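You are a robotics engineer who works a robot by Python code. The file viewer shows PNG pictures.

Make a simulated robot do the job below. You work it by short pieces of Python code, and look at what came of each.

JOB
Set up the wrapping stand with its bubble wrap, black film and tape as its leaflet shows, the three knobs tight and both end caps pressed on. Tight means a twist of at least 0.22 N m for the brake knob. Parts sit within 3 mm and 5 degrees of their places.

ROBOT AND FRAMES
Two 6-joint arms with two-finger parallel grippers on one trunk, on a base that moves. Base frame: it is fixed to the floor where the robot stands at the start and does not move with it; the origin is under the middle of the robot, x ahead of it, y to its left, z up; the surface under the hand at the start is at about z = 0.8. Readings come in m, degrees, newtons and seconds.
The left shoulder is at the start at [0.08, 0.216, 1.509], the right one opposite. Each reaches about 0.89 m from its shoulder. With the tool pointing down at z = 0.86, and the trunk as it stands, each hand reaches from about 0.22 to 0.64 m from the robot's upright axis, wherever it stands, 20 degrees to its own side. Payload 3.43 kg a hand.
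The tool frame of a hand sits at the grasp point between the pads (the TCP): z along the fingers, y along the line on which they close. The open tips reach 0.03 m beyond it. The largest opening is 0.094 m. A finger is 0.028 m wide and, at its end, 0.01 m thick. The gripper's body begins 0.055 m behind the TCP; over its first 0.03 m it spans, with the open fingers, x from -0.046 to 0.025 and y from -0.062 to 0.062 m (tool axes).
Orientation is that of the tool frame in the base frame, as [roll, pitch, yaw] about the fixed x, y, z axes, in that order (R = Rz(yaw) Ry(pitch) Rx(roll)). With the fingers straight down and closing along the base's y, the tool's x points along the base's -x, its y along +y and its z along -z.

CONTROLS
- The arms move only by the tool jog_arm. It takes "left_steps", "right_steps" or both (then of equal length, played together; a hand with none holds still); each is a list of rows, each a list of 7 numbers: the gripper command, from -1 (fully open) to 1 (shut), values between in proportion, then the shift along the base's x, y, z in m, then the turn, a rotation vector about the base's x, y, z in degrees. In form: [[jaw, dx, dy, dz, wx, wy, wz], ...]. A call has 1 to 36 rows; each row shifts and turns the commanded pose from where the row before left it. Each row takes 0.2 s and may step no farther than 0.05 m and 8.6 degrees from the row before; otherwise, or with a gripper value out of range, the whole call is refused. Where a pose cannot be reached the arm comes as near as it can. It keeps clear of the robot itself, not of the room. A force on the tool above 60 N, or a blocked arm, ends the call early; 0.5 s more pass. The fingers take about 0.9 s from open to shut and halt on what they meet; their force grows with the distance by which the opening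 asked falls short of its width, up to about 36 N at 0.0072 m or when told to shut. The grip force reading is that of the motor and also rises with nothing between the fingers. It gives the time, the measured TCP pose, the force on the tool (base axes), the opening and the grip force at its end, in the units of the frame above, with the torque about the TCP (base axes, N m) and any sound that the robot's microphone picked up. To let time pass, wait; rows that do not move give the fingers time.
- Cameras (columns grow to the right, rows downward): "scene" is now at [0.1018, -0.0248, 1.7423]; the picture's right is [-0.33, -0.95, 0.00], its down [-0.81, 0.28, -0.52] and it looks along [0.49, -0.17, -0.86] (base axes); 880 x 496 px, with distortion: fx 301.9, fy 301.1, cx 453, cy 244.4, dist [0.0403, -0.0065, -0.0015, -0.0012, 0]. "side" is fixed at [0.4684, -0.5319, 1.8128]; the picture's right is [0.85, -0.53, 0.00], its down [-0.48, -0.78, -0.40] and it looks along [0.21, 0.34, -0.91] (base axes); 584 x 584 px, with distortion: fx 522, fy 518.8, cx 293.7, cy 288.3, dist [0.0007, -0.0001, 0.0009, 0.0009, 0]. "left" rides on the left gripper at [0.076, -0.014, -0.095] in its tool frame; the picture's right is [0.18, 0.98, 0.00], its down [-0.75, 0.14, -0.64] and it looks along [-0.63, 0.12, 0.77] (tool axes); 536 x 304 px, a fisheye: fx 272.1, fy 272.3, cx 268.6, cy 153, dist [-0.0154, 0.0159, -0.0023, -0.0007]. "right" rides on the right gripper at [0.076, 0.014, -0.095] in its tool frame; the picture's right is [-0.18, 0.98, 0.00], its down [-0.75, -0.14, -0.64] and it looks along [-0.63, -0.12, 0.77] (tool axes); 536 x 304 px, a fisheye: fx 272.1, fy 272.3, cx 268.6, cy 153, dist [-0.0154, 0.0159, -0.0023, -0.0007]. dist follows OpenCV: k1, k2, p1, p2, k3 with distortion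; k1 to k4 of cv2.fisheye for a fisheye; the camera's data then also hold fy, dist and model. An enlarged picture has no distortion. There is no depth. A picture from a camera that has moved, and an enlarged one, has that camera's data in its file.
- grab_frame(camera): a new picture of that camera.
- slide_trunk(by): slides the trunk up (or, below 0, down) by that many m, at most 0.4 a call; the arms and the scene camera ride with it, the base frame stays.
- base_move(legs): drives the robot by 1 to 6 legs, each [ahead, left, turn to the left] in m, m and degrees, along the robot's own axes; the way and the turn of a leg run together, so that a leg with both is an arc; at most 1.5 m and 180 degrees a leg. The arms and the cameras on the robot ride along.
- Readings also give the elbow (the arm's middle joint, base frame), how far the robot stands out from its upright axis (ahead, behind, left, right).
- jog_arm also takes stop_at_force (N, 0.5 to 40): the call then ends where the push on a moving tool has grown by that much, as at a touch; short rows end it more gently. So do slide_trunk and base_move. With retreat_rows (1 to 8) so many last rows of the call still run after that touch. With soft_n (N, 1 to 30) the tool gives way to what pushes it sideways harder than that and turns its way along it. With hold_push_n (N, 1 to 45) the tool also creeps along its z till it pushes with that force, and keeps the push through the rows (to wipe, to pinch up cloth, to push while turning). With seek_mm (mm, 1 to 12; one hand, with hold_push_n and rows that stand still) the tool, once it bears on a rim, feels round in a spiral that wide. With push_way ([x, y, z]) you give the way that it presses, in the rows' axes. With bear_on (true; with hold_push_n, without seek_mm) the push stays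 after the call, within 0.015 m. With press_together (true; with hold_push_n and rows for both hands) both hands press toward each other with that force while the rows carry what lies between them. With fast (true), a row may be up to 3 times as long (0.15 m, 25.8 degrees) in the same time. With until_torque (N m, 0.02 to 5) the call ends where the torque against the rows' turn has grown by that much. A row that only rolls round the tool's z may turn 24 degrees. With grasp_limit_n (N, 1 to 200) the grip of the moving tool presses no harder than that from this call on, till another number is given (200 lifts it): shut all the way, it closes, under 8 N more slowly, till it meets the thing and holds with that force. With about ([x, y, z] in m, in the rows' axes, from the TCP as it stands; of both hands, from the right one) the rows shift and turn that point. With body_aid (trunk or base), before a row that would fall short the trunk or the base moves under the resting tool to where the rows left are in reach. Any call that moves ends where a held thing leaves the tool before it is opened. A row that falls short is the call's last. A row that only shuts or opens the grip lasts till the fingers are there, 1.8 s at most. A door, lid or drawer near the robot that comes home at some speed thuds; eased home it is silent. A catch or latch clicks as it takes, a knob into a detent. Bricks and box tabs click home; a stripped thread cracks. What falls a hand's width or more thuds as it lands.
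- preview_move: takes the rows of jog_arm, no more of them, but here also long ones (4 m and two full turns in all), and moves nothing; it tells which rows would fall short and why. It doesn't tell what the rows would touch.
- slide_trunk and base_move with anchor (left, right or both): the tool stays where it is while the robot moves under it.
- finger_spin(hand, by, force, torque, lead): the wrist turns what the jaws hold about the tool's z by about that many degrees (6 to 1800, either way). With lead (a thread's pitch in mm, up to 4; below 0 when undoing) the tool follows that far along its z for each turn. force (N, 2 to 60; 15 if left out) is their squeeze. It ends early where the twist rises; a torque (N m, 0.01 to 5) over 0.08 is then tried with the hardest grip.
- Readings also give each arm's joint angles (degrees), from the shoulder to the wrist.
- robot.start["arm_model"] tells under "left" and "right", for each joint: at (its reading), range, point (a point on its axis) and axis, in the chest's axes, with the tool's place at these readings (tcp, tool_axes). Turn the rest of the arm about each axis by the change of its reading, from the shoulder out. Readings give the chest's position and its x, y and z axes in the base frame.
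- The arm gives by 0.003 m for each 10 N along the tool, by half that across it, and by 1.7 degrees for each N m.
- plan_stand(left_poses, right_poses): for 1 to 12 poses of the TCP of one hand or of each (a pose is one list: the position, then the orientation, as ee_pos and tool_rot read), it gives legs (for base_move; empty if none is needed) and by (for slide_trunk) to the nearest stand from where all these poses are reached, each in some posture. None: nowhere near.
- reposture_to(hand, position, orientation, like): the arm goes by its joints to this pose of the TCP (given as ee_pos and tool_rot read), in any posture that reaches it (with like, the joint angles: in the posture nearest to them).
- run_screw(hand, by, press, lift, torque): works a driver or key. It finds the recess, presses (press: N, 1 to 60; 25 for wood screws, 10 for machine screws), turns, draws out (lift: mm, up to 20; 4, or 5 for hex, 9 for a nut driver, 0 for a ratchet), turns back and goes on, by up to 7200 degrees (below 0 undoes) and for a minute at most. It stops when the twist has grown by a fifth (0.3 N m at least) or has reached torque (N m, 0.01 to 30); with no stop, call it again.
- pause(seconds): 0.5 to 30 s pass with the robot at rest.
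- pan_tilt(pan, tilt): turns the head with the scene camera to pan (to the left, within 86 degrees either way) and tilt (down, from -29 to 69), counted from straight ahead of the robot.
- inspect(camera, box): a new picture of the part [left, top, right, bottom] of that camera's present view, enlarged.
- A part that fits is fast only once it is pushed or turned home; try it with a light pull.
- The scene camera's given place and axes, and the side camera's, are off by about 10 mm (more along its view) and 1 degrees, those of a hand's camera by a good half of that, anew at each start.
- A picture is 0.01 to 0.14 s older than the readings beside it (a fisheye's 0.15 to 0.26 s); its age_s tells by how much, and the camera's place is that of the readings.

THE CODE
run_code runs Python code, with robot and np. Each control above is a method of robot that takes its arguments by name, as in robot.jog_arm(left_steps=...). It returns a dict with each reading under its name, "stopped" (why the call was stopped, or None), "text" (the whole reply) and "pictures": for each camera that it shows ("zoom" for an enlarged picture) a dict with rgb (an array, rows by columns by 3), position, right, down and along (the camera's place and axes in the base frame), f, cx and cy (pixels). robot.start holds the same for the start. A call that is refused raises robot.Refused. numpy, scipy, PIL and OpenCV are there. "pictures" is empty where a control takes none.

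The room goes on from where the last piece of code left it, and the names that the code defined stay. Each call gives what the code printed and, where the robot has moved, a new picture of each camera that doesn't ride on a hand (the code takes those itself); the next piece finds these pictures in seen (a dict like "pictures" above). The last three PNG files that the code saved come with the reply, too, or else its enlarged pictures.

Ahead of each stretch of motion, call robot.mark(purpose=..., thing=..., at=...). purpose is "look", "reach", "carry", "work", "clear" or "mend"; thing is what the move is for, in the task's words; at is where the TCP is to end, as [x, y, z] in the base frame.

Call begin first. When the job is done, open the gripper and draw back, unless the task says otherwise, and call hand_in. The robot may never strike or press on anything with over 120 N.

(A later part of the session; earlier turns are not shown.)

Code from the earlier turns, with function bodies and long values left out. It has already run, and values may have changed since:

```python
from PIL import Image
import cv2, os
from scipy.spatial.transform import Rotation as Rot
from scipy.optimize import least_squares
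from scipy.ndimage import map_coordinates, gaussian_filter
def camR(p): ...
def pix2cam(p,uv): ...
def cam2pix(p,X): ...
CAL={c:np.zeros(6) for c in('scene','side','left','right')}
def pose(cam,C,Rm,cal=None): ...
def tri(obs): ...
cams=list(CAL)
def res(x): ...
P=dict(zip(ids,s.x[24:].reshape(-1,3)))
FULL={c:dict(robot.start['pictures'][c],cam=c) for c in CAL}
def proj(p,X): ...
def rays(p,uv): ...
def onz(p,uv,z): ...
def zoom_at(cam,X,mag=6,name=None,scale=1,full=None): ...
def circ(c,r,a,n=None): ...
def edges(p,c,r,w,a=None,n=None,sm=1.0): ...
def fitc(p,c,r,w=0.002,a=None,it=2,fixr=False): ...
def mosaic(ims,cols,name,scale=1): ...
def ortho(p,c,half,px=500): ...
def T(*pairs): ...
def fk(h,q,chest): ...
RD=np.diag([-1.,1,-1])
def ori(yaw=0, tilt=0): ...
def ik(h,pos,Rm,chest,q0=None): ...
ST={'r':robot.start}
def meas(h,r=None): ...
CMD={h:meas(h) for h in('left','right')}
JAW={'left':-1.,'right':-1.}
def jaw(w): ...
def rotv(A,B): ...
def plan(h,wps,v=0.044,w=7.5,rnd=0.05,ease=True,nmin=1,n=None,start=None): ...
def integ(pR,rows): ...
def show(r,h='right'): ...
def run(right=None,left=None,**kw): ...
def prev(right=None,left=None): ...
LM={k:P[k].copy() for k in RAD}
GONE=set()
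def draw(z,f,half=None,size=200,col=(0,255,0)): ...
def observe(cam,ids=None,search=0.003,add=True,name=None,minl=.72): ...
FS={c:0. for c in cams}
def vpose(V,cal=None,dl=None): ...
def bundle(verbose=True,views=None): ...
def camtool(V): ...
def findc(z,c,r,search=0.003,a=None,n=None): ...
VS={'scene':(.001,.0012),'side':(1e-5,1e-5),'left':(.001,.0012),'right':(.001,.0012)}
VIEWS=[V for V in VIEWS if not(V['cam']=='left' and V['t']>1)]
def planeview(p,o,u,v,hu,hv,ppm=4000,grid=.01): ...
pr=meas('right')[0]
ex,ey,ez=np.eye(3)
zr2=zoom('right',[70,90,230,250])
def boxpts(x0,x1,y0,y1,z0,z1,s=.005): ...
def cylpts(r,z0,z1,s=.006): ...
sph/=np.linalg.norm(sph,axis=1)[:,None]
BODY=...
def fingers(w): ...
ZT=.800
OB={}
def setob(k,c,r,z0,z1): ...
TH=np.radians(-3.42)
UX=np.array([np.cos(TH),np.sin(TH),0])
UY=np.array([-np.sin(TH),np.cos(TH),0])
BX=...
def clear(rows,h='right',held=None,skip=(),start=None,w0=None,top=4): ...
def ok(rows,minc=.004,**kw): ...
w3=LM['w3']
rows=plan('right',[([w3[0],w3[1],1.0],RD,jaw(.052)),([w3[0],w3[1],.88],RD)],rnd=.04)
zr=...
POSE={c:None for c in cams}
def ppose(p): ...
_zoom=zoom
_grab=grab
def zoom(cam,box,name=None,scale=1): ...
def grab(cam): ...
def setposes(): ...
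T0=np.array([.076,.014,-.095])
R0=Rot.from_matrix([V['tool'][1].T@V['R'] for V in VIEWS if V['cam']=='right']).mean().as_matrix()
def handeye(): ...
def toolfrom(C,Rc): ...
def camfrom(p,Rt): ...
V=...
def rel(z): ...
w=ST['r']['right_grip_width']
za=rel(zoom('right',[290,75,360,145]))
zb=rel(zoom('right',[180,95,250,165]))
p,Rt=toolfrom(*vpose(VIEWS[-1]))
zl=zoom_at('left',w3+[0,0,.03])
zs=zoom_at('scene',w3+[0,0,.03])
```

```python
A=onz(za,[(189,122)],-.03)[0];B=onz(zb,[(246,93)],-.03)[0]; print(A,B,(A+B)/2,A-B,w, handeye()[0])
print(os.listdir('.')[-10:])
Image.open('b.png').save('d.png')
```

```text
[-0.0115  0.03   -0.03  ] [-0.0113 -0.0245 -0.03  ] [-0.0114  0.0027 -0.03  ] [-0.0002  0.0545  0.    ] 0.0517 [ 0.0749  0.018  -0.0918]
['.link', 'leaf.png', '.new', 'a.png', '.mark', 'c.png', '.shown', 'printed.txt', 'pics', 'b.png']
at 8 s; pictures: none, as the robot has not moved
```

View /workdir/runs/start0/d.png

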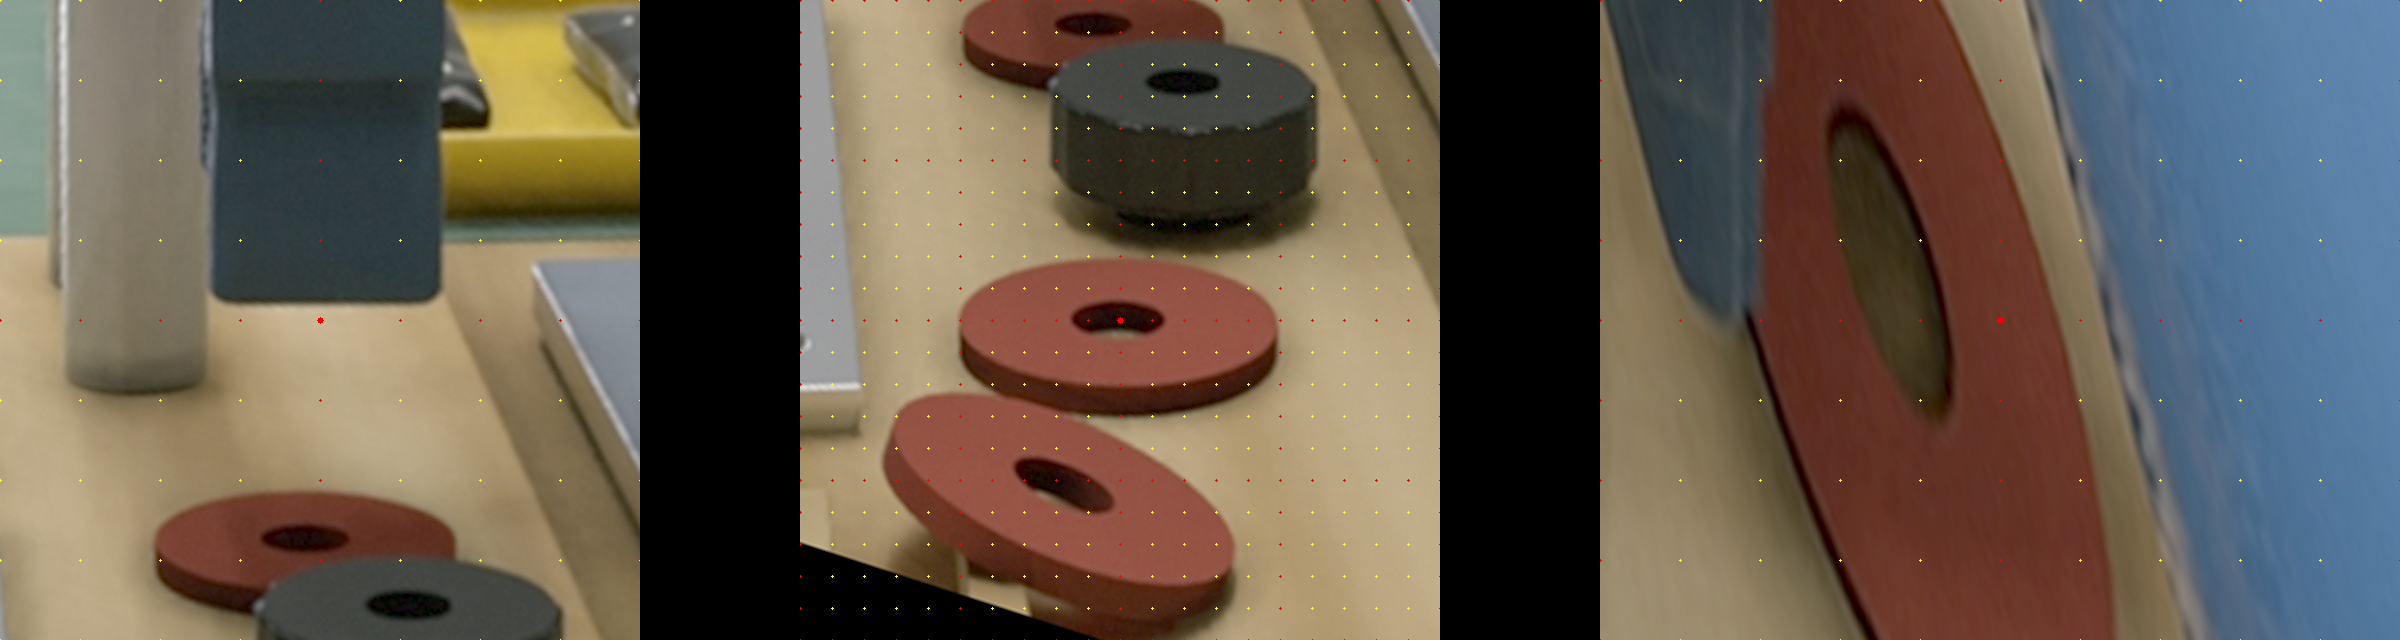

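```python
HEPRIOR=np.array([.0756,.0153,-.0912])
def bundle(verbose=True,views=None):
    vs=[V for V in (views or VIEWS) if len(V['ob'])]; ks=sorted({k for V in vs for k in V['ob']}); ki={k:i for i,k in enumerate(ks)}
    n0=28;n1=n0+6*len(vs); L0=np.array([LM[k] for k in ks])
    pre=[(np.array([ki[k] for k in V['ob']]),np.array([o[0] for o in V['ob'].values()]),np.array([(2.2 if k[0] in 'pw' or (k[0]=='s' and V['cam']=='scene') else 1) for k in V['ob']])) for V in vs]
    def f(x,split=False):
        cal={c:x[6*i:6*i+6] for i,c in enumerate(cams)}; X=x[n1:].reshape(-1,3); out=[];per=[]
        for j,V in enumerate(vs):
            dl=x[n0+6*j:n0+6*j+6]; C,Rm=vpose(V,cal,dl); ii,d,wk=pre[j]; v=(X[ii]-C)@Rm; ds=np.linalg.norm(v,axis=1)[:,None]
            v=v/ds
            e=(v-d)*ds; per.append(e); out.append((e/(wk[:,None]*np.hypot(.00004,ds*(.00008 if V['cam'] in('scene','side') else .0002)))).ravel())
            a,b=VS[V['cam']]; out.append(dl/np.r_[[a]*3,[b]*3])
            if V['cam']=='right':
                t,Rr=pose('right',T0,R0,cal); Rt=Rm@Rr.T; out+=[(C-Rt@t-V['tool'][0])/.0007,Rot.from_matrix(Rt@V['tool'][1].T).as_rotvec()/.0015]
        for i,c in enumerate(cams):
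            k=1 if c in('scene','side') else .55
            out+=[cal[c][:3]/(k*np.array([.006,.006,.01])),cal[c][3:]/(k*.012),x[24+i:25+i]/.0005]
        out.append((pose('right',T0,R0,cal)[0]-HEPRIOR)/np.array([.0004,.0002,.001]))
        out.append((X-L0).ravel()/.02)
        return per if split else np.concatenate(out)
    x0=np.r_[np.concatenate([CAL[c] for c in cams]),[FS[c] for c in cams],np.concatenate([V.get('dl',np.zeros(6)) for V in vs]),L0.ravel()]
    s=least_squares(f,x0,loss='soft_l1',f_scale=2,x_scale=.001,max_nfev=20)
    for i,c in enumerate(cams): CAL[c]=s.x[6*i:6*i+6]
    for j,V in enumerate(vs): V['dl']=s.x[n0+6*j:n0+6*j+6]
    for k in ks: LM[k]=s.x[n1+3*ki[k]:n1+3*ki[k]+3].copy()
    setposes()
    if verbose:
        sd=np.sqrt(np.diag(np.linalg.inv(s.jac.T@s.jac)))
        print('handeye',handeye()[0],np.degrees(CAL['right'][3:]).round(2),'sd',np.degrees(sd[21:24]).round(2))
        for V,e in list(zip(vs,f(s.x,True)))[-8:]:
            n=np.linalg.norm(e,axis=1)*1000; o=''
            if V['cam']=='right':
                p,Rt=toolfrom(*vpose(V)); o=f"read-vis {((V['tool'][0]-p)*1000).round(1)} cmd-vis {((V['cmd'][0]-p)*1000).round(1)} {rotv(Rt,V['cmd'][1]).round(2)}"
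            print(V['cam'],V['t'],len(n),'med',np.median(n).round(2),{k:round(q,1) for k,q in zip(V['ob'],n) if q>.3},o)
        if verbose==2:
            for k in ks: print(k,LM[k],sum(k in V['ob'] for V in vs))
bundle(2)
p,Rt=toolfrom(*vpose(VIEWS[-1])); TIP=.1196+handeye()[0][2]; print('TIP',TIP,p)
_run=run
def run(right=None,left=None,**kw):
    POSE['right']=None; return _run(right,left,**kw)
tgt=np.array([LM['w3'][0],LM['w3'][1],LM['w3'][2]-.004+.0006+TIP]); d=tgt-p; print(d)
j=JAW['right']
rows=[[j,d[0],d[1],d[2]+.006,0,0,0],[j,0,0,-.003,0,0,0],[j,0,0,-.002,0,0,0],[j,0,0,-.001,0,0,0]]
rows=[[float(x) for x in r] for r in rows]
r=run(rows,stop_at_force=3)
if r['stopped'] is None:
    r=run([[1,0,0,0,0,0,0]],grasp_limit_n=20)
zl=zoom_at('left',LM['w3']+[0,0,.01]); zr=zoom('right',[220,60,340,180])
mosaic([zr['rgb'],zl['rgb'][::-1,::-1]],2,'e.png')
```

```text
handeye [ 0.0756  0.0153 -0.091 ] [-0.04  0.03 -0.37] sd [0.1  0.11 0.09]
scene 0.0 16 med 0.04 {} 
side 0.0 21 med 0.02 {} 
left 0.0 7 med 0.05 {} 
right 0.0 12 med 0.04 {} read-vis [ 1.7 -0.6  0.6] cmd-vis [ 1.7 -0.6  0.6] [ 0.01  0.09 -0.  ]
scene 5.9 18 med 0.05 {} 
right 5.9 4 med 0.02 {} read-vis [-0.8  0.3  1.3] cmd-vis [-0.8  0.3  1.3] [ 0.09 -0.06  0.11]
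left 5.9 8 med 0.03 {} 
right 7.8 4 med 0.02 {} read-vis [ 0.4 -0.2 -1. ] cmd-vis [-0.9  0.8 -0.5] [ 0.11 -0.02  0.08]
bL [ 0.4666 -0.1525  0.8304] 5
bU [ 0.4463 -0.2887  0.8305] 4
bub [ 0.856  -0.3261  0.9266] 3
film [ 0.8468 -0.1965  0.9015] 4
gL [ 0.4422 -0.4431  0.8307] 3
gU [ 0.9025 -0.464   0.8315] 4
h1 [ 0.5329 -0.2054  0.8122] 5
h2 [ 0.5253 -0.3295  0.8122] 4
k1 [ 0.5953 -0.0187  0.8235] 5
k2 [ 0.5928 -0.082   0.8236] 6
k3 [ 0.5874 -0.2654  0.8238] 7
oL [0.6891 0.0163 0.8307] 4
oU [ 0.4672 -0.0645  0.8302] 4
p1 [ 0.657  -0.1848  0.9391] 3
p2 [ 0.6496 -0.3089  0.9391] 3
r1 [ 0.555  -0.4167  0.9169] 3
r2 [ 0.5515 -0.4701  0.9211] 1
s1 [ 0.7288 -0.1108  0.9878] 3
s2 [ 0.7204 -0.2509  0.963 ] 4
s3 [ 0.7122 -0.389   0.911 ] 2
tape [ 0.8635 -0.069   0.8491] 4
w2 [ 0.5763 -0.2167  0.8106] 3
w3 [ 0.5774 -0.3293  0.8108] 6
TIP 0.028575773128276097 [ 0.5784 -0.3268  0.8805]
[-0.001  -0.0024 -0.0445]
t=10.6 right pos=[ 0.5769 -0.3293  0.8372] err=[ 0.3997 -0.7783  1.6907] rerr=[-0. -0.  0.] F=[-0.8, 0.2, 0.5] T=[0.04, 0.0, 0.04] w=0.0517 g=0.0 chestz=1.5085 stop=stopped in row 4 (right hand): the force on the tool changed by as much as was asked; the commanded pose now lies on the row's line, as far along as the tool got
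    ["right joints allow a turn about the tool's z of: [180.0, -150.0]", "stopped in row 4 (right hand): the force on the tool changed by as much as was asked; the commanded pose now lies on the row's line, as far along as the tool got"]
at 11 s; pictures: scene, side, e.png
```

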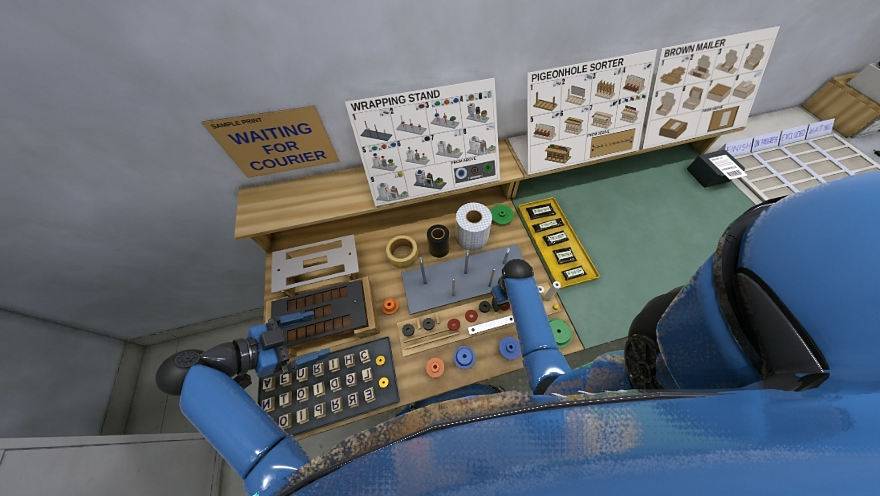

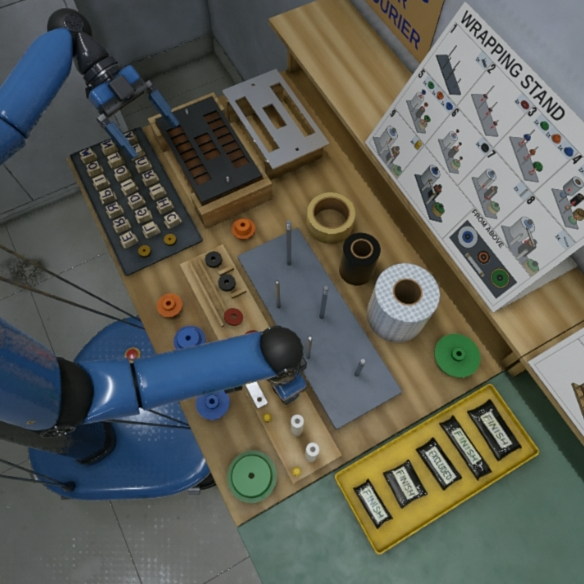

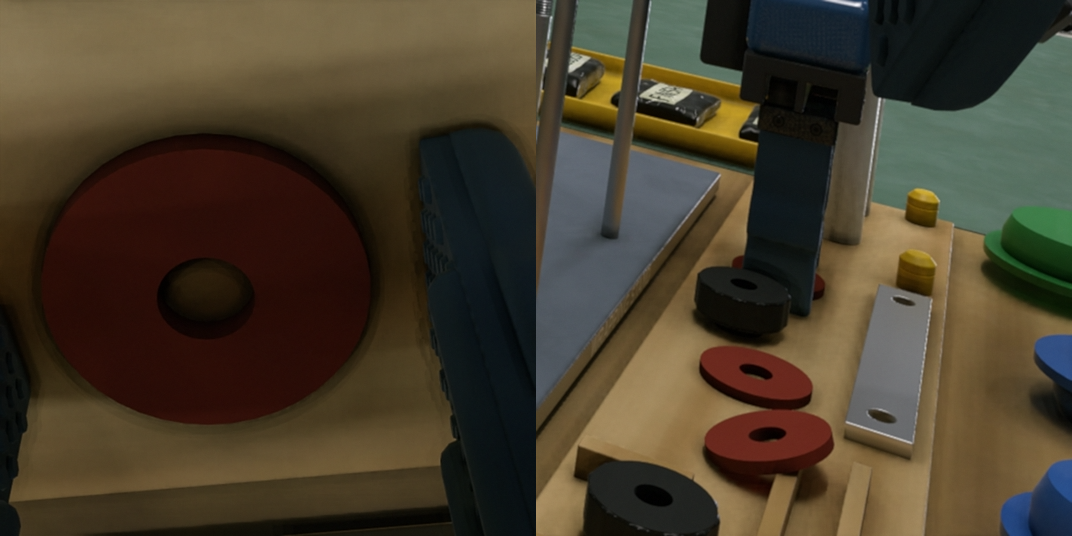

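```python
TIP=.030
def loc(ids=None,add=True,name=None,search=.0025,sync=True,cmdsig=None,quiet=False):
    POSE['right']=None
    pr,Rr=meas('right'); POSE['right']=camfrom(pr,Rr)
    V=observe('right',ids,search=search,add=False,name=name)
    # observe() measured rays in the camera frame, so they do not depend on the pose used
    ks=list(V['ob']); X=np.array([LM[k] for k in ks]).reshape(-1,3); D=np.array([V['ob'][k][0] for k in ks]).reshape(-1,3)
    Cr,Rcr=pose('right',V['C'],V['R']); wk=np.array([(2 if k[0] in 'pw' else 1)*(3 if k in('tape','film','bub') else 1) for k in ks])
    def f(x,split=False):
        p=pr+x[:3];Rt=Rot.from_rotvec(x[3:]).as_matrix()@Rr; C,Rc=camfrom(p,Rt); v=(X-C)@Rc; ds=np.linalg.norm(v,axis=1)[:,None]; e=(v/ds-D)*ds
        if split: return np.linalg.norm(e,axis=1)
        o=[(e/(wk[:,None]*np.hypot(.00008,ds*.0002))).ravel(),x[:3]/.0007,x[3:]/.0015,(C-Cr)/.001,Rot.from_matrix(Rc@Rcr.T).as_rotvec()/.0012]
        if cmdsig: o+=[(p-CMD['right'][0])/cmdsig,np.radians(rotv(CMD['right'][1],Rt))/.002]
        return np.concatenate(o)
    s=least_squares(f,np.zeros(6),loss='soft_l1',f_scale=2,x_scale=.001); p=pr+s.x[:3];Rt=Rot.from_rotvec(s.x[3:]).as_matrix()@Rr
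    e=f(s.x,True)*1000; sd=np.sqrt(np.diag(np.linalg.inv(s.jac.T@s.jac)))[:3]*1000
    if not quiet: print('loc',p,'sd',sd.round(2),'rot',rotv(RD,Rt).round(2),'cmd-vis',((CMD['right'][0]-p)*1000).round(1),rotv(Rt,CMD['right'][1]).round(2),{k:round(q,2) for k,q in zip(ks,e)})
    for k,q in zip(ks,e):
        if q>.8: del V['ob'][k]
    POSE['right']=camfrom(p,Rt); FULL['right']['pose']=POSE['right']
    if add and len(V['ob'])>=2: VIEWS.append(V)
    if sync: CMD['right']=(p,Rt)
    ST['vis']=(p,Rt); return p,Rt
def zoomc(cam,c,r,name=None,scale=1):
    full=FULL[cam]; H,W=full['rgb'].shape[:2]; uv=proj(full,circ(c,r,np.linspace(0,6.28,24))); m=(uv.max(0)+uv.min(0))/2; h=max((uv.max(0)-uv.min(0)).max()/2*1.1,(W if cam!='scene' else H)/12)
    return zoom(cam,[max(0,m[0]-h),max(0,m[1]-h),min(W,m[0]+h),min(H,m[1]+h)],name,scale)
def fit3(z,circs,c,n=(0,0,1),freen=True,w=None,it=3,sz=None):
    """coaxial circles [(radius, dz, angles or None)] -> centre, axis"""
    c=np.array(c,float);n=np.array(n,float);n/=np.linalg.norm(n); zs=z if isinstance(z,list) else [z]; c0=c.copy()
    for k in range(it):
        E=[]
        for q in zs:
            C,Rm=ppose(q); pxm=q['f']/((c-C)@Rm[:,2])
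            for cc in circs:
                r,dz,a=cc[:3]
                if len(cc)>3 and cc[3] is not q: continue
                e,g=edges(q,c+n*dz,r,max((w or .001)/(1+k),3/pxm),a,n); 
                if len(e): E.append((q,r,dz,e,rays(q,e),pxm))
        def f(x,sp=False):
            nn=np.array([x[3],x[4],1]) if freen else n; nn=nn/np.linalg.norm(nn); o=[]
            for q,r,dz,e,(C,d),pxm in E:
                cc=x[:3]+nn*dz; X=C+d*(((cc-C)@nn)/(d@nn))[:,None]; v=X-cc; rad=np.linalg.norm(v,axis=1); u=v/rad[:,None]; t=np.cross(nn,u); m=np.cross(d,t); m/=np.linalg.norm(m,axis=1)[:,None]
                o.append((rad-r)*np.abs((u*m).sum(1))*pxm)
            if sp: return o
            return np.concatenate(o+[(x[3:]-n[:2]/n[2])*1.0]+([[(x[2]-c0[2])/sz*3]] if sz else []))
        s=least_squares(f,np.r_[c,n[:2]/n[2]],loss='cauchy',f_scale=.5,x_scale=[.001]*3+[.02]*2); c=s.x[:3]
        if freen: n=np.r_[s.x[3:],1]; n/=np.linalg.norm(n)
    inl=[round(float((np.abs(o)<.8).mean()),2) for o in f(s.x,True)]
    ims=[]
    for q in zs:
        im=(255*(q['rgb']/255.)**.7).astype(np.uint8)
        for (q2,r,dz,e,_,_),o in zip(E,f(s.x,True)):
            if q2 is q:
                for u,oo in zip(e,o): cv2.circle(im,(int(round(u[0])),int(round(u[1]))),1,(0,255,0) if abs(oo)<.8 else (255,0,255),-1)
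        ims.append(im)
    print('fit c',c,'tilt xy deg',np.degrees(n[:2]).round(2),'inl',inl); return c,n,ims
def arcs(*ab,step=3): return np.radians(np.concatenate([np.arange(a,b+.1,step) for a,b in ab]))
NI=[0]
def out(ims,cols=3,scale=1):
    NI[0]+=1; mosaic(ims,cols,f'o{NI[0]}.png',scale)
r=run([[1,0,0,0.0003,0,0,0]],grasp_limit_n=20)
GONE.add('w3'); OB.pop('w3',None)
p,Rt=loc()
z=zoomc('right',LM['w3'],.023)
c,n,ims=fit3(z,[(.02,0,arcs((-60,60),(120,240))),(.006,0,None)],LM['w3'],w=.0012)
print('offset',(c-p)*1000)
out(ims+[FULL['right']['rgb']])
```

```text
t=12.0 right pos=[ 0.5767 -0.3289  0.8377] err=[ 0.1997 -0.3783  1.8907] rerr=[-0. -0.  0.] F=[0.2, -0.2, 0.3] T=[0.0, 0.0, -0.01] w=0.0384 g=17.5 chestz=1.5085 stop=None
    ["right joints allow a turn about the tool's z of: [180.0, -150.0]"]
loc [ 0.5759 -0.3285  0.8366] sd [0.09 0.07 0.14] rot [-0.01  0.05 -0.07] cmd-vis [ 0.6 -0.1 -0.8] [ 0.01 -0.05  0.07] {'k3': np.float64(0.09), 'h1': np.float64(0.1), 'h2': np.float64(0.02), 'w2': np.float64(0.04)}
fit c [ 0.5777 -0.3281  0.8114] tilt xy deg [-0.04 -0.07] inl [0.88, 1.0]
offset [  1.8575   0.3677 -25.2491]
at 12 s; pictures: scene, side, o1.png
```

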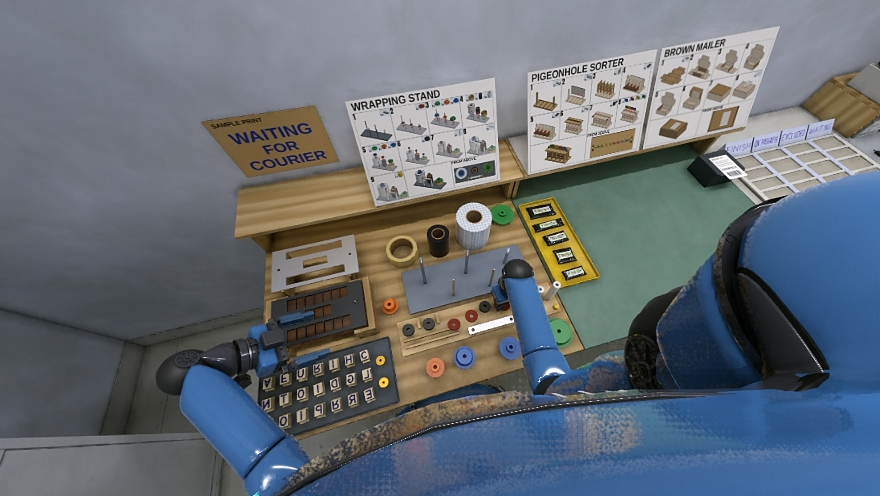

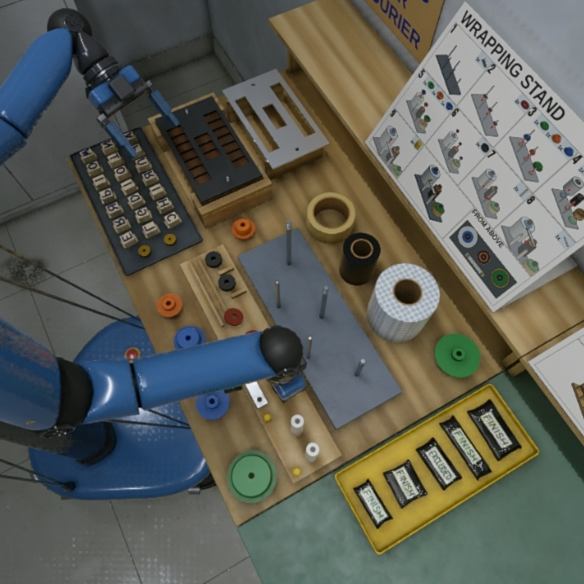

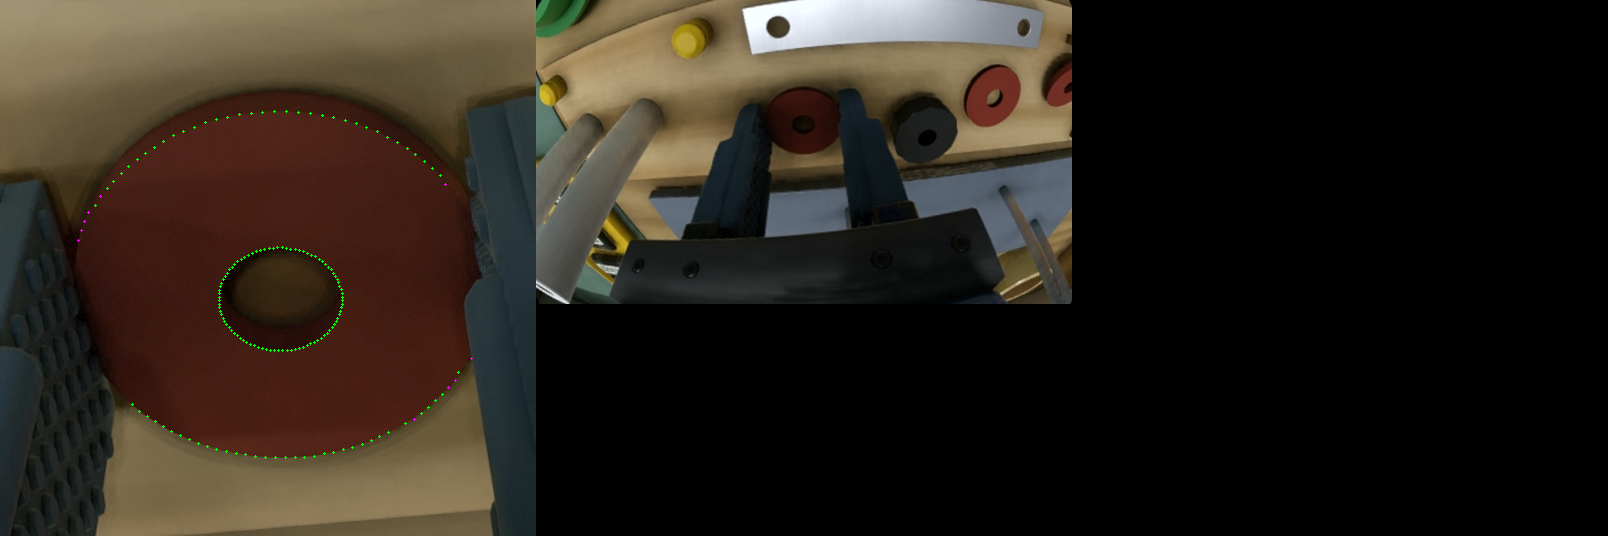

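```python
OFF=c-p
def heldpts(off,r,z0,z1,Rt=RD): return (cylpts(r,z0,z1,.005)+off)@Rt
HP=heldpts(OFF,.02,-.004,0)
tg=LM['s3']+[0,0,.049]-OFF
rows=plan('right',[([p[0],p[1],tg[2]],RD),(tg,RD)],rnd=.07)
if ok(rows,held=HP):
    robot.mark(purpose='carry',thing='washer',at=(LM['s3']+[0,0,-.045]).tolist())
    run(rows)
    p,Rt=loc(name='a1.png')
    z=zoomc('right',p+OFF,.023)
    c,n,ims=fit3(z,[(.02,0,arcs((-60,60),(130,230))),(.006,0,None)],p+OFF,w=.0012)
    print('offset',(c-p)*1000,'to spindle',(LM['s3']-c)*1000)
    out(ims+[FULL['right']['rgb'],zoom_at('left',LM['s3']+[0,0,.02])['rgb'][::-1,::-1]])
```

```text
8 rows; clearance mm: [('k3', 17, 0), ('p2', 19, 4), ('r1', 21, 0), ('c1', 35, 0)]
preview: every row is in reach
t=14.0 right pos=[ 0.7128 -0.3911  0.9837] err=[ 2.4173 -1.7562 -1.5198] rerr=[ 0.1  0.1 -0. ] F=[0.1, 0.2, 0.1] T=[0.0, 0.0, 0.01] w=0.0384 g=17.4 chestz=1.5083 stop=None
    ["right joints allow a turn about the tool's z of: [190.0, -150.0]"]
loc [ 0.7118 -0.3892  0.9818] sd [0.57 0.33 0.56] rot [ 0.07  0.2  -0.04] cmd-vis [-1.5 -0.1  3.4] [-0.07 -0.2   0.04] {'gU': np.float64(0.06)}
fit c [ 0.7138 -0.3889  0.9563] tilt xy deg [ 0.11 -0.1 ] inl [0.96, 0.83]
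offset [  1.9199   0.3518 -25.5355] to spindle [ -1.5234  -0.0805 -45.2898]
at 14 s; pictures: scene, side, a1.png, o2.png
```

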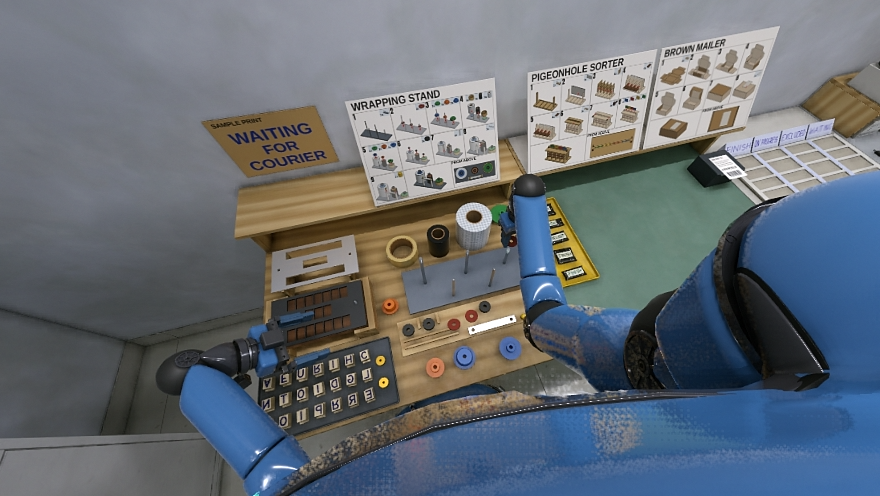

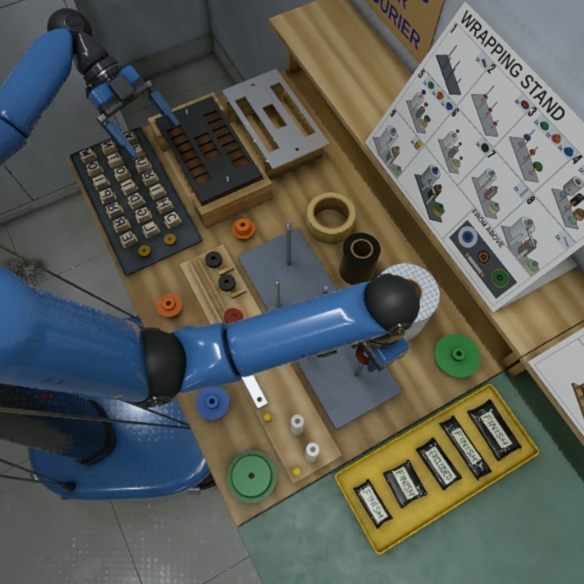

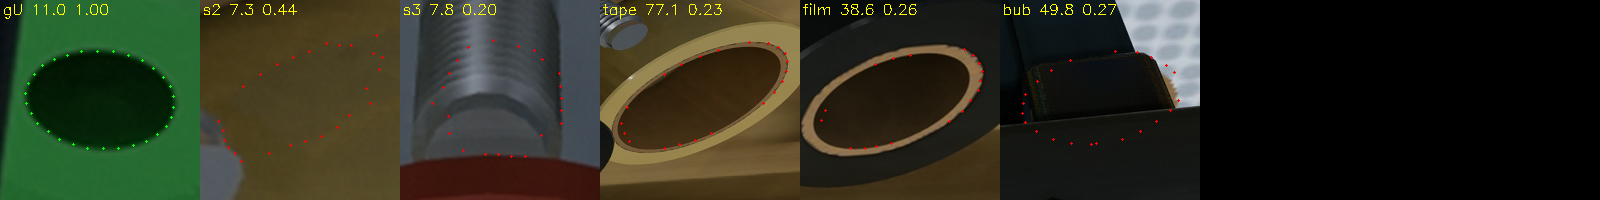

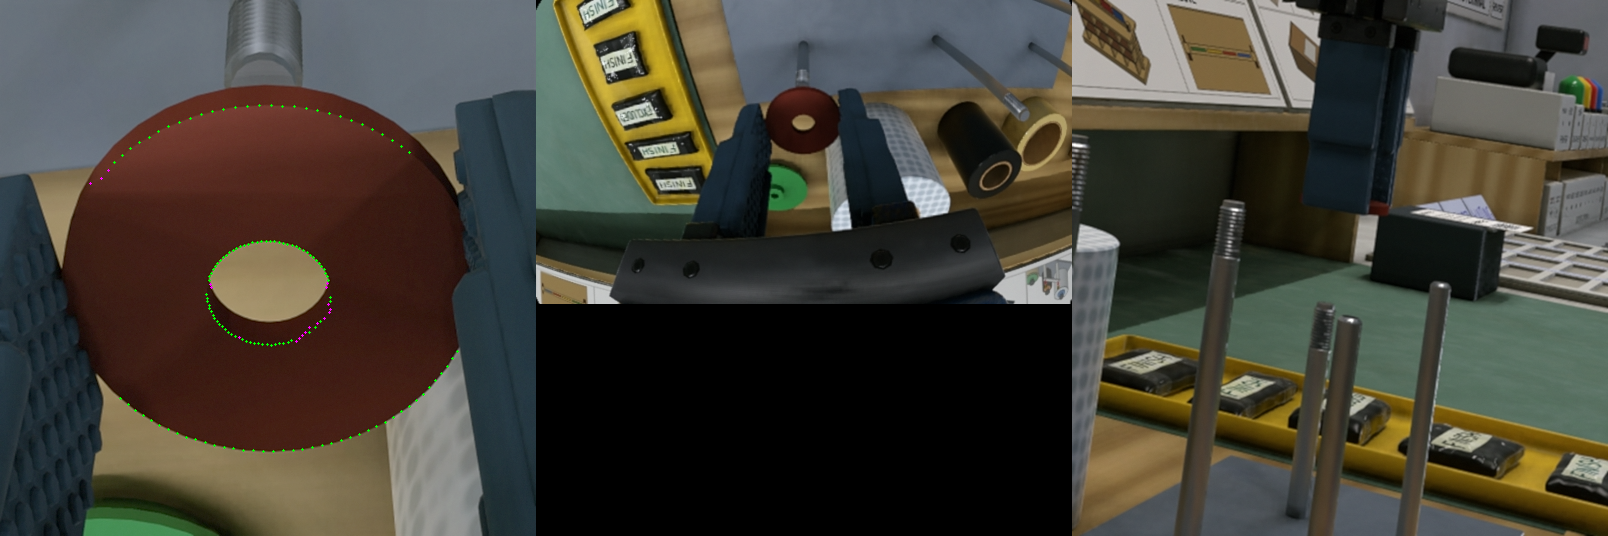

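```python
print(FULL['right']['age_s'], FULL['right']['position'])
r=robot.grab_frame(camera='right'); print(r['text'], r['pictures']['right']['position'], r['pictures']['right']['age_s'])
CMD['right']=(tg,RD)
p,Rt=loc(name='a2.png',search=.006,add=False,sync=False)
z=zoomc('right',p+OFF+[-.01,0,0],.03)
out([z['rgb'],FULL['right']['rgb']])
```

```text
0.219 [ 0.6363 -0.3762  1.0779]
taken [ 0.6363 -0.3762  1.0779] 0.219
loc [ 0.7085 -0.3879  0.9845] sd [0.13 0.21 0.16] rot [ 0.02  0.17 -0.05] cmd-vis [ 1.9 -1.4  0.7] [-0.02 -0.17  0.05] {'gU': np.float64(0.02), 's2': np.float64(0.07), 'tape': np.float64(0.24), 'film': np.float64(0.05)}
at 14 s; pictures: a2.png, o3.png
```

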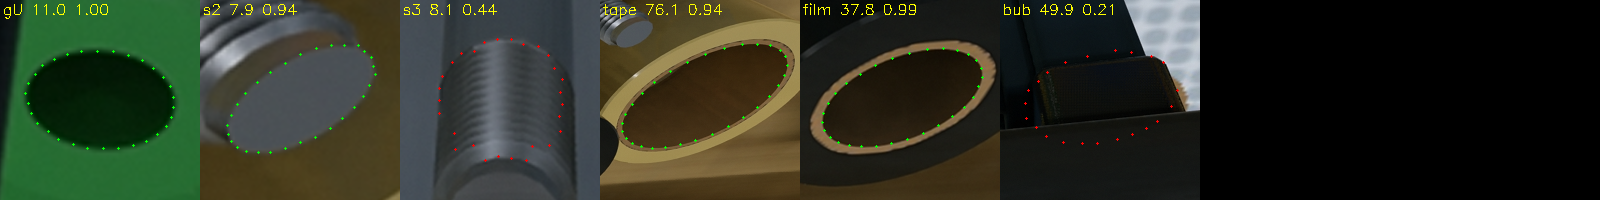

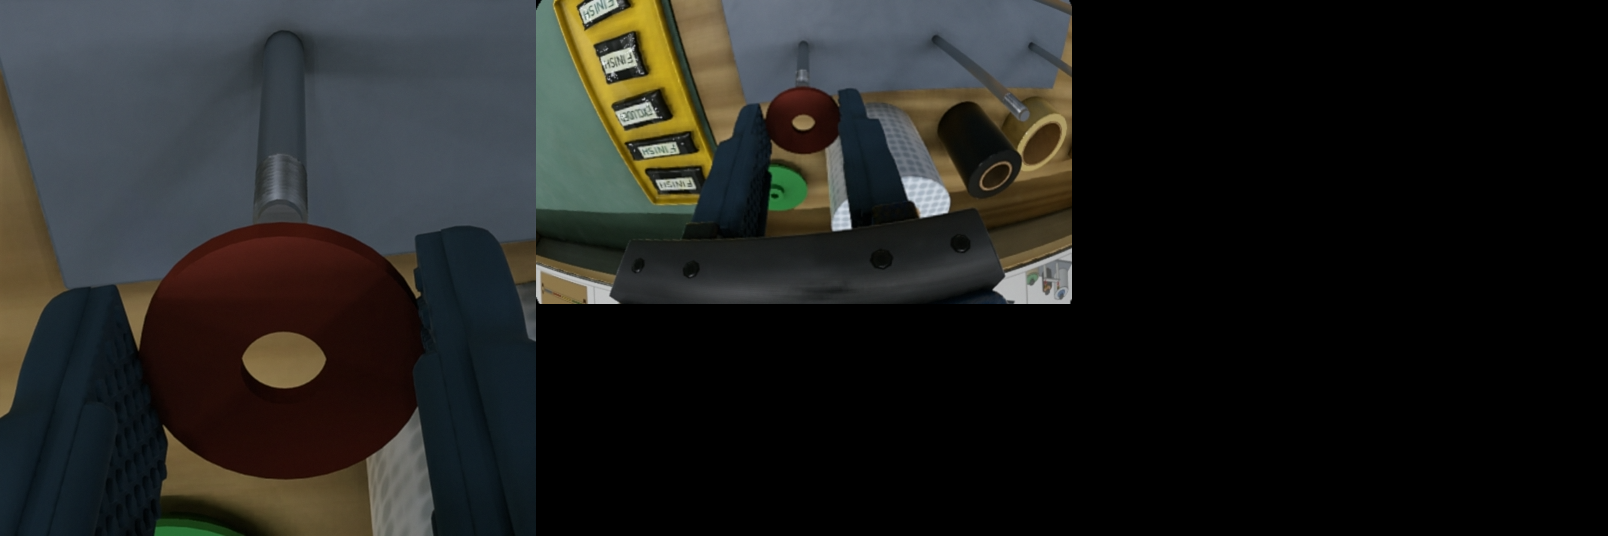

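```python
r=robot.pause(seconds=0.5); ST['r']=r; show(r)
p,Rt=loc(search=.005,add=False,sync=False)
z=zoomc('right',p+OFF+[-.01,0,0],.03)
out([z['rgb'],FULL['right']['rgb']])
```

```text
t=14.5 right pos=[ 0.7127 -0.3908  0.9839] err=[ 2.3173 -1.4562 -1.3198] rerr=[-0.  0. -0.] F=[0.3, -0.2, -0.3] T=[0.02, 0.0, -0.03] w=0.0384 g=17.3 chestz=1.5083 stop=None
loc [ 0.7114 -0.3901  0.9854] sd [0.13 0.2  0.16] rot [-0.09 -0.02 -0.04] cmd-vis [-1.   0.8 -0.2] [0.09 0.02 0.04] {'gU': np.float64(0.07), 's2': np.float64(0.06), 'tape': np.float64(0.18), 'film': np.float64(0.09)}
at 15 s; pictures: scene, side, o4.png
```

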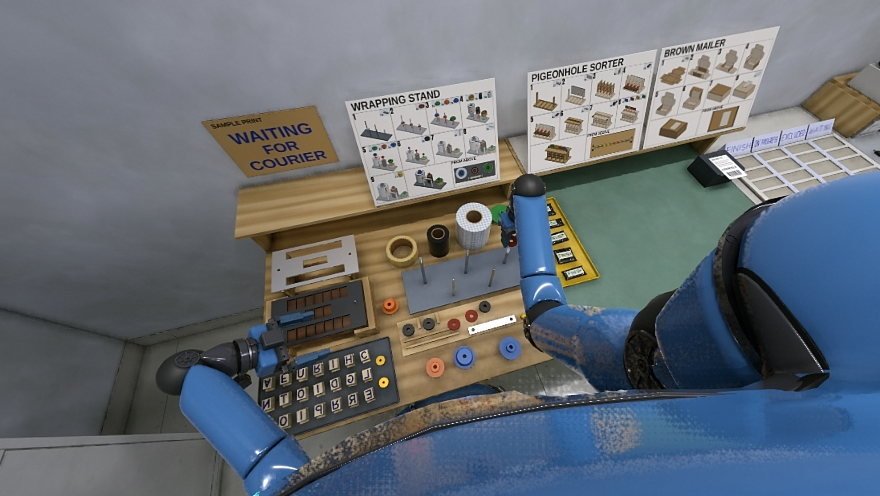

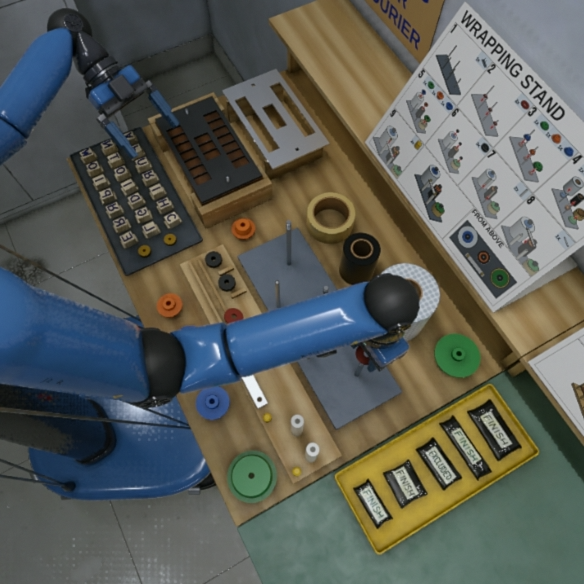

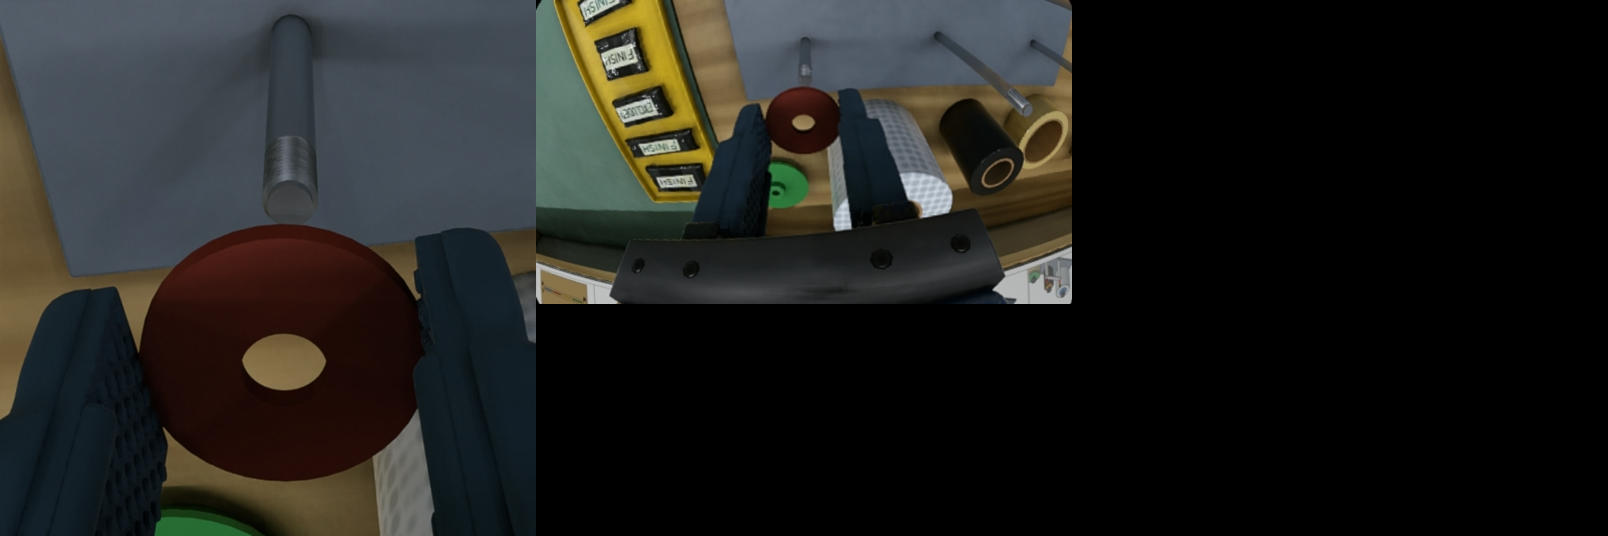

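```python
def still(rows,n=1): return rows+[[rows[-1][0],0.,0,0,0,0,0]]*n
def overlay(z,circs,gamma=.7):
    im=(255*(z['rgb']/255.)**gamma).astype(np.uint8)
    for c,r in circs:
        for u in proj(z,circ(c,r,np.linspace(0,2*np.pi,36,endpoint=False))): 
            if np.all(np.abs(u)<5000): cv2.circle(im,(int(round(u[0])),int(round(u[1]))),1,(0,255,0),-1)
    return im
p,Rt=loc(search=.003)
z=zoomc('right',LM['s3'],.008)
f=findc(z,LM['s3'],.004,0); print((f['c']-LM['s3'])*1000,f['r'],f['inl'])
z2=zoomc('right',p+OFF,.023)
c,n,ims=fit3(z2,[(.02,0,arcs((-60,60),(130,230))),(.006,0,None)],p+OFF,w=.0012)
print('offset',(c-p)*1000,'to spindle',(LM['s3']-c)*1000)
s3=LM['s3']
out([overlay(z,[(s3,.004),(s3-[0,0,.018],.005),([s3[0],s3[1],.8135],.005)]),overlay(zoomc('right',[s3[0],s3[1],.8135],.008),[([s3[0],s3[1],.8135],.005)]),overlay(zoomc('left',s3,.008),[(s3,.004),(s3-[0,0,.018],.005)])])
```

```text
loc [ 0.7114 -0.3901  0.9854] sd [0.13 0.2  0.16] rot [-0.09 -0.02 -0.04] cmd-vis [-1.   0.8 -0.2] [0.09 0.02 0.04] {'gU': np.float64(0.07), 's2': np.float64(0.06), 'tape': np.float64(0.19), 'film': np.float64(0.09)}
[ 0.0777 -0.0696  0.    ] 0.003997912763852366 0.5444444444444444
fit c [ 0.7134 -0.3899  0.9598] tilt xy deg [-0.22  0.06] inl [0.97, 0.86]
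offset [  2.0641   0.2699 -25.5914] to spindle [ -1.1799   0.8963 -48.8782]
at 15 s; pictures: o5.png
```

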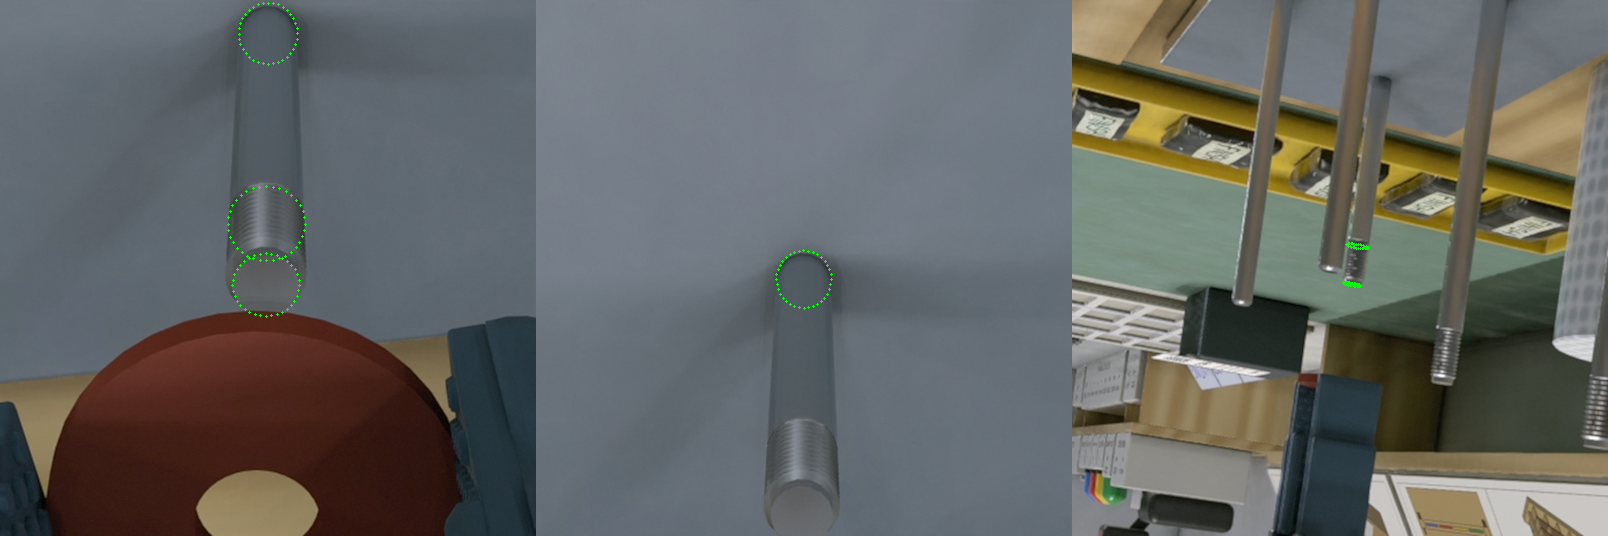

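```python
def vrows(dz,step=.005,j=None,first=(0,0)):
    n=max(1,int(np.ceil(abs(dz)/step-1e-6))); j=JAW['right'] if j is None else j
    rows=[[j,0.,0.,dz/n,0,0,0] for _ in range(n)]; rows[0][1]=float(first[0]); rows[0][2]=float(first[1]); return rows
OFF=c-p
tg=LM['s3']+[0,0,.004+.005]-OFF
run(plan('right',[(tg,RD)],nmin=3))
r=run(vrows(-.012,.003)+vrows(LM['s3'][2]+.003-.055-(tg[2]-.012),.005),stop_at_force=3)
grab('right')
out([zoom('right',[200,30,340,170])['rgb'],zoom_at('left',[s3[0],s3[1],.86])['rgb'][::-1,::-1]])
```

```text
t=15.5 right pos=[ 0.7104 -0.3909  0.945 ] err=[ 0.2239 -1.654  -0.5621] rerr=[-0. -0. -0.] F=[0.7, 0.9, 0.1] T=[0.04, 0.04, 0.01] w=0.0384 g=16.7 chestz=1.5083 stop=None
    ["right joints allow a turn about the tool's z of: [190.0, -150.0]"]
t=19.7 right pos=[ 0.7109 -0.3902  0.8573] err=[ 0.7239 -0.954  -1.6708] rerr=[-0. -0. -0.] F=[-0.1, 0.5, -0.3] T=[-0.01, 0.0, 0.0] w=0.0384 g=16.3 chestz=1.5083 stop=None
    ["right joints allow a turn about the tool's z of: [190.0, -150.0]"]
at 20 s; pictures: scene, side, o6.png
```

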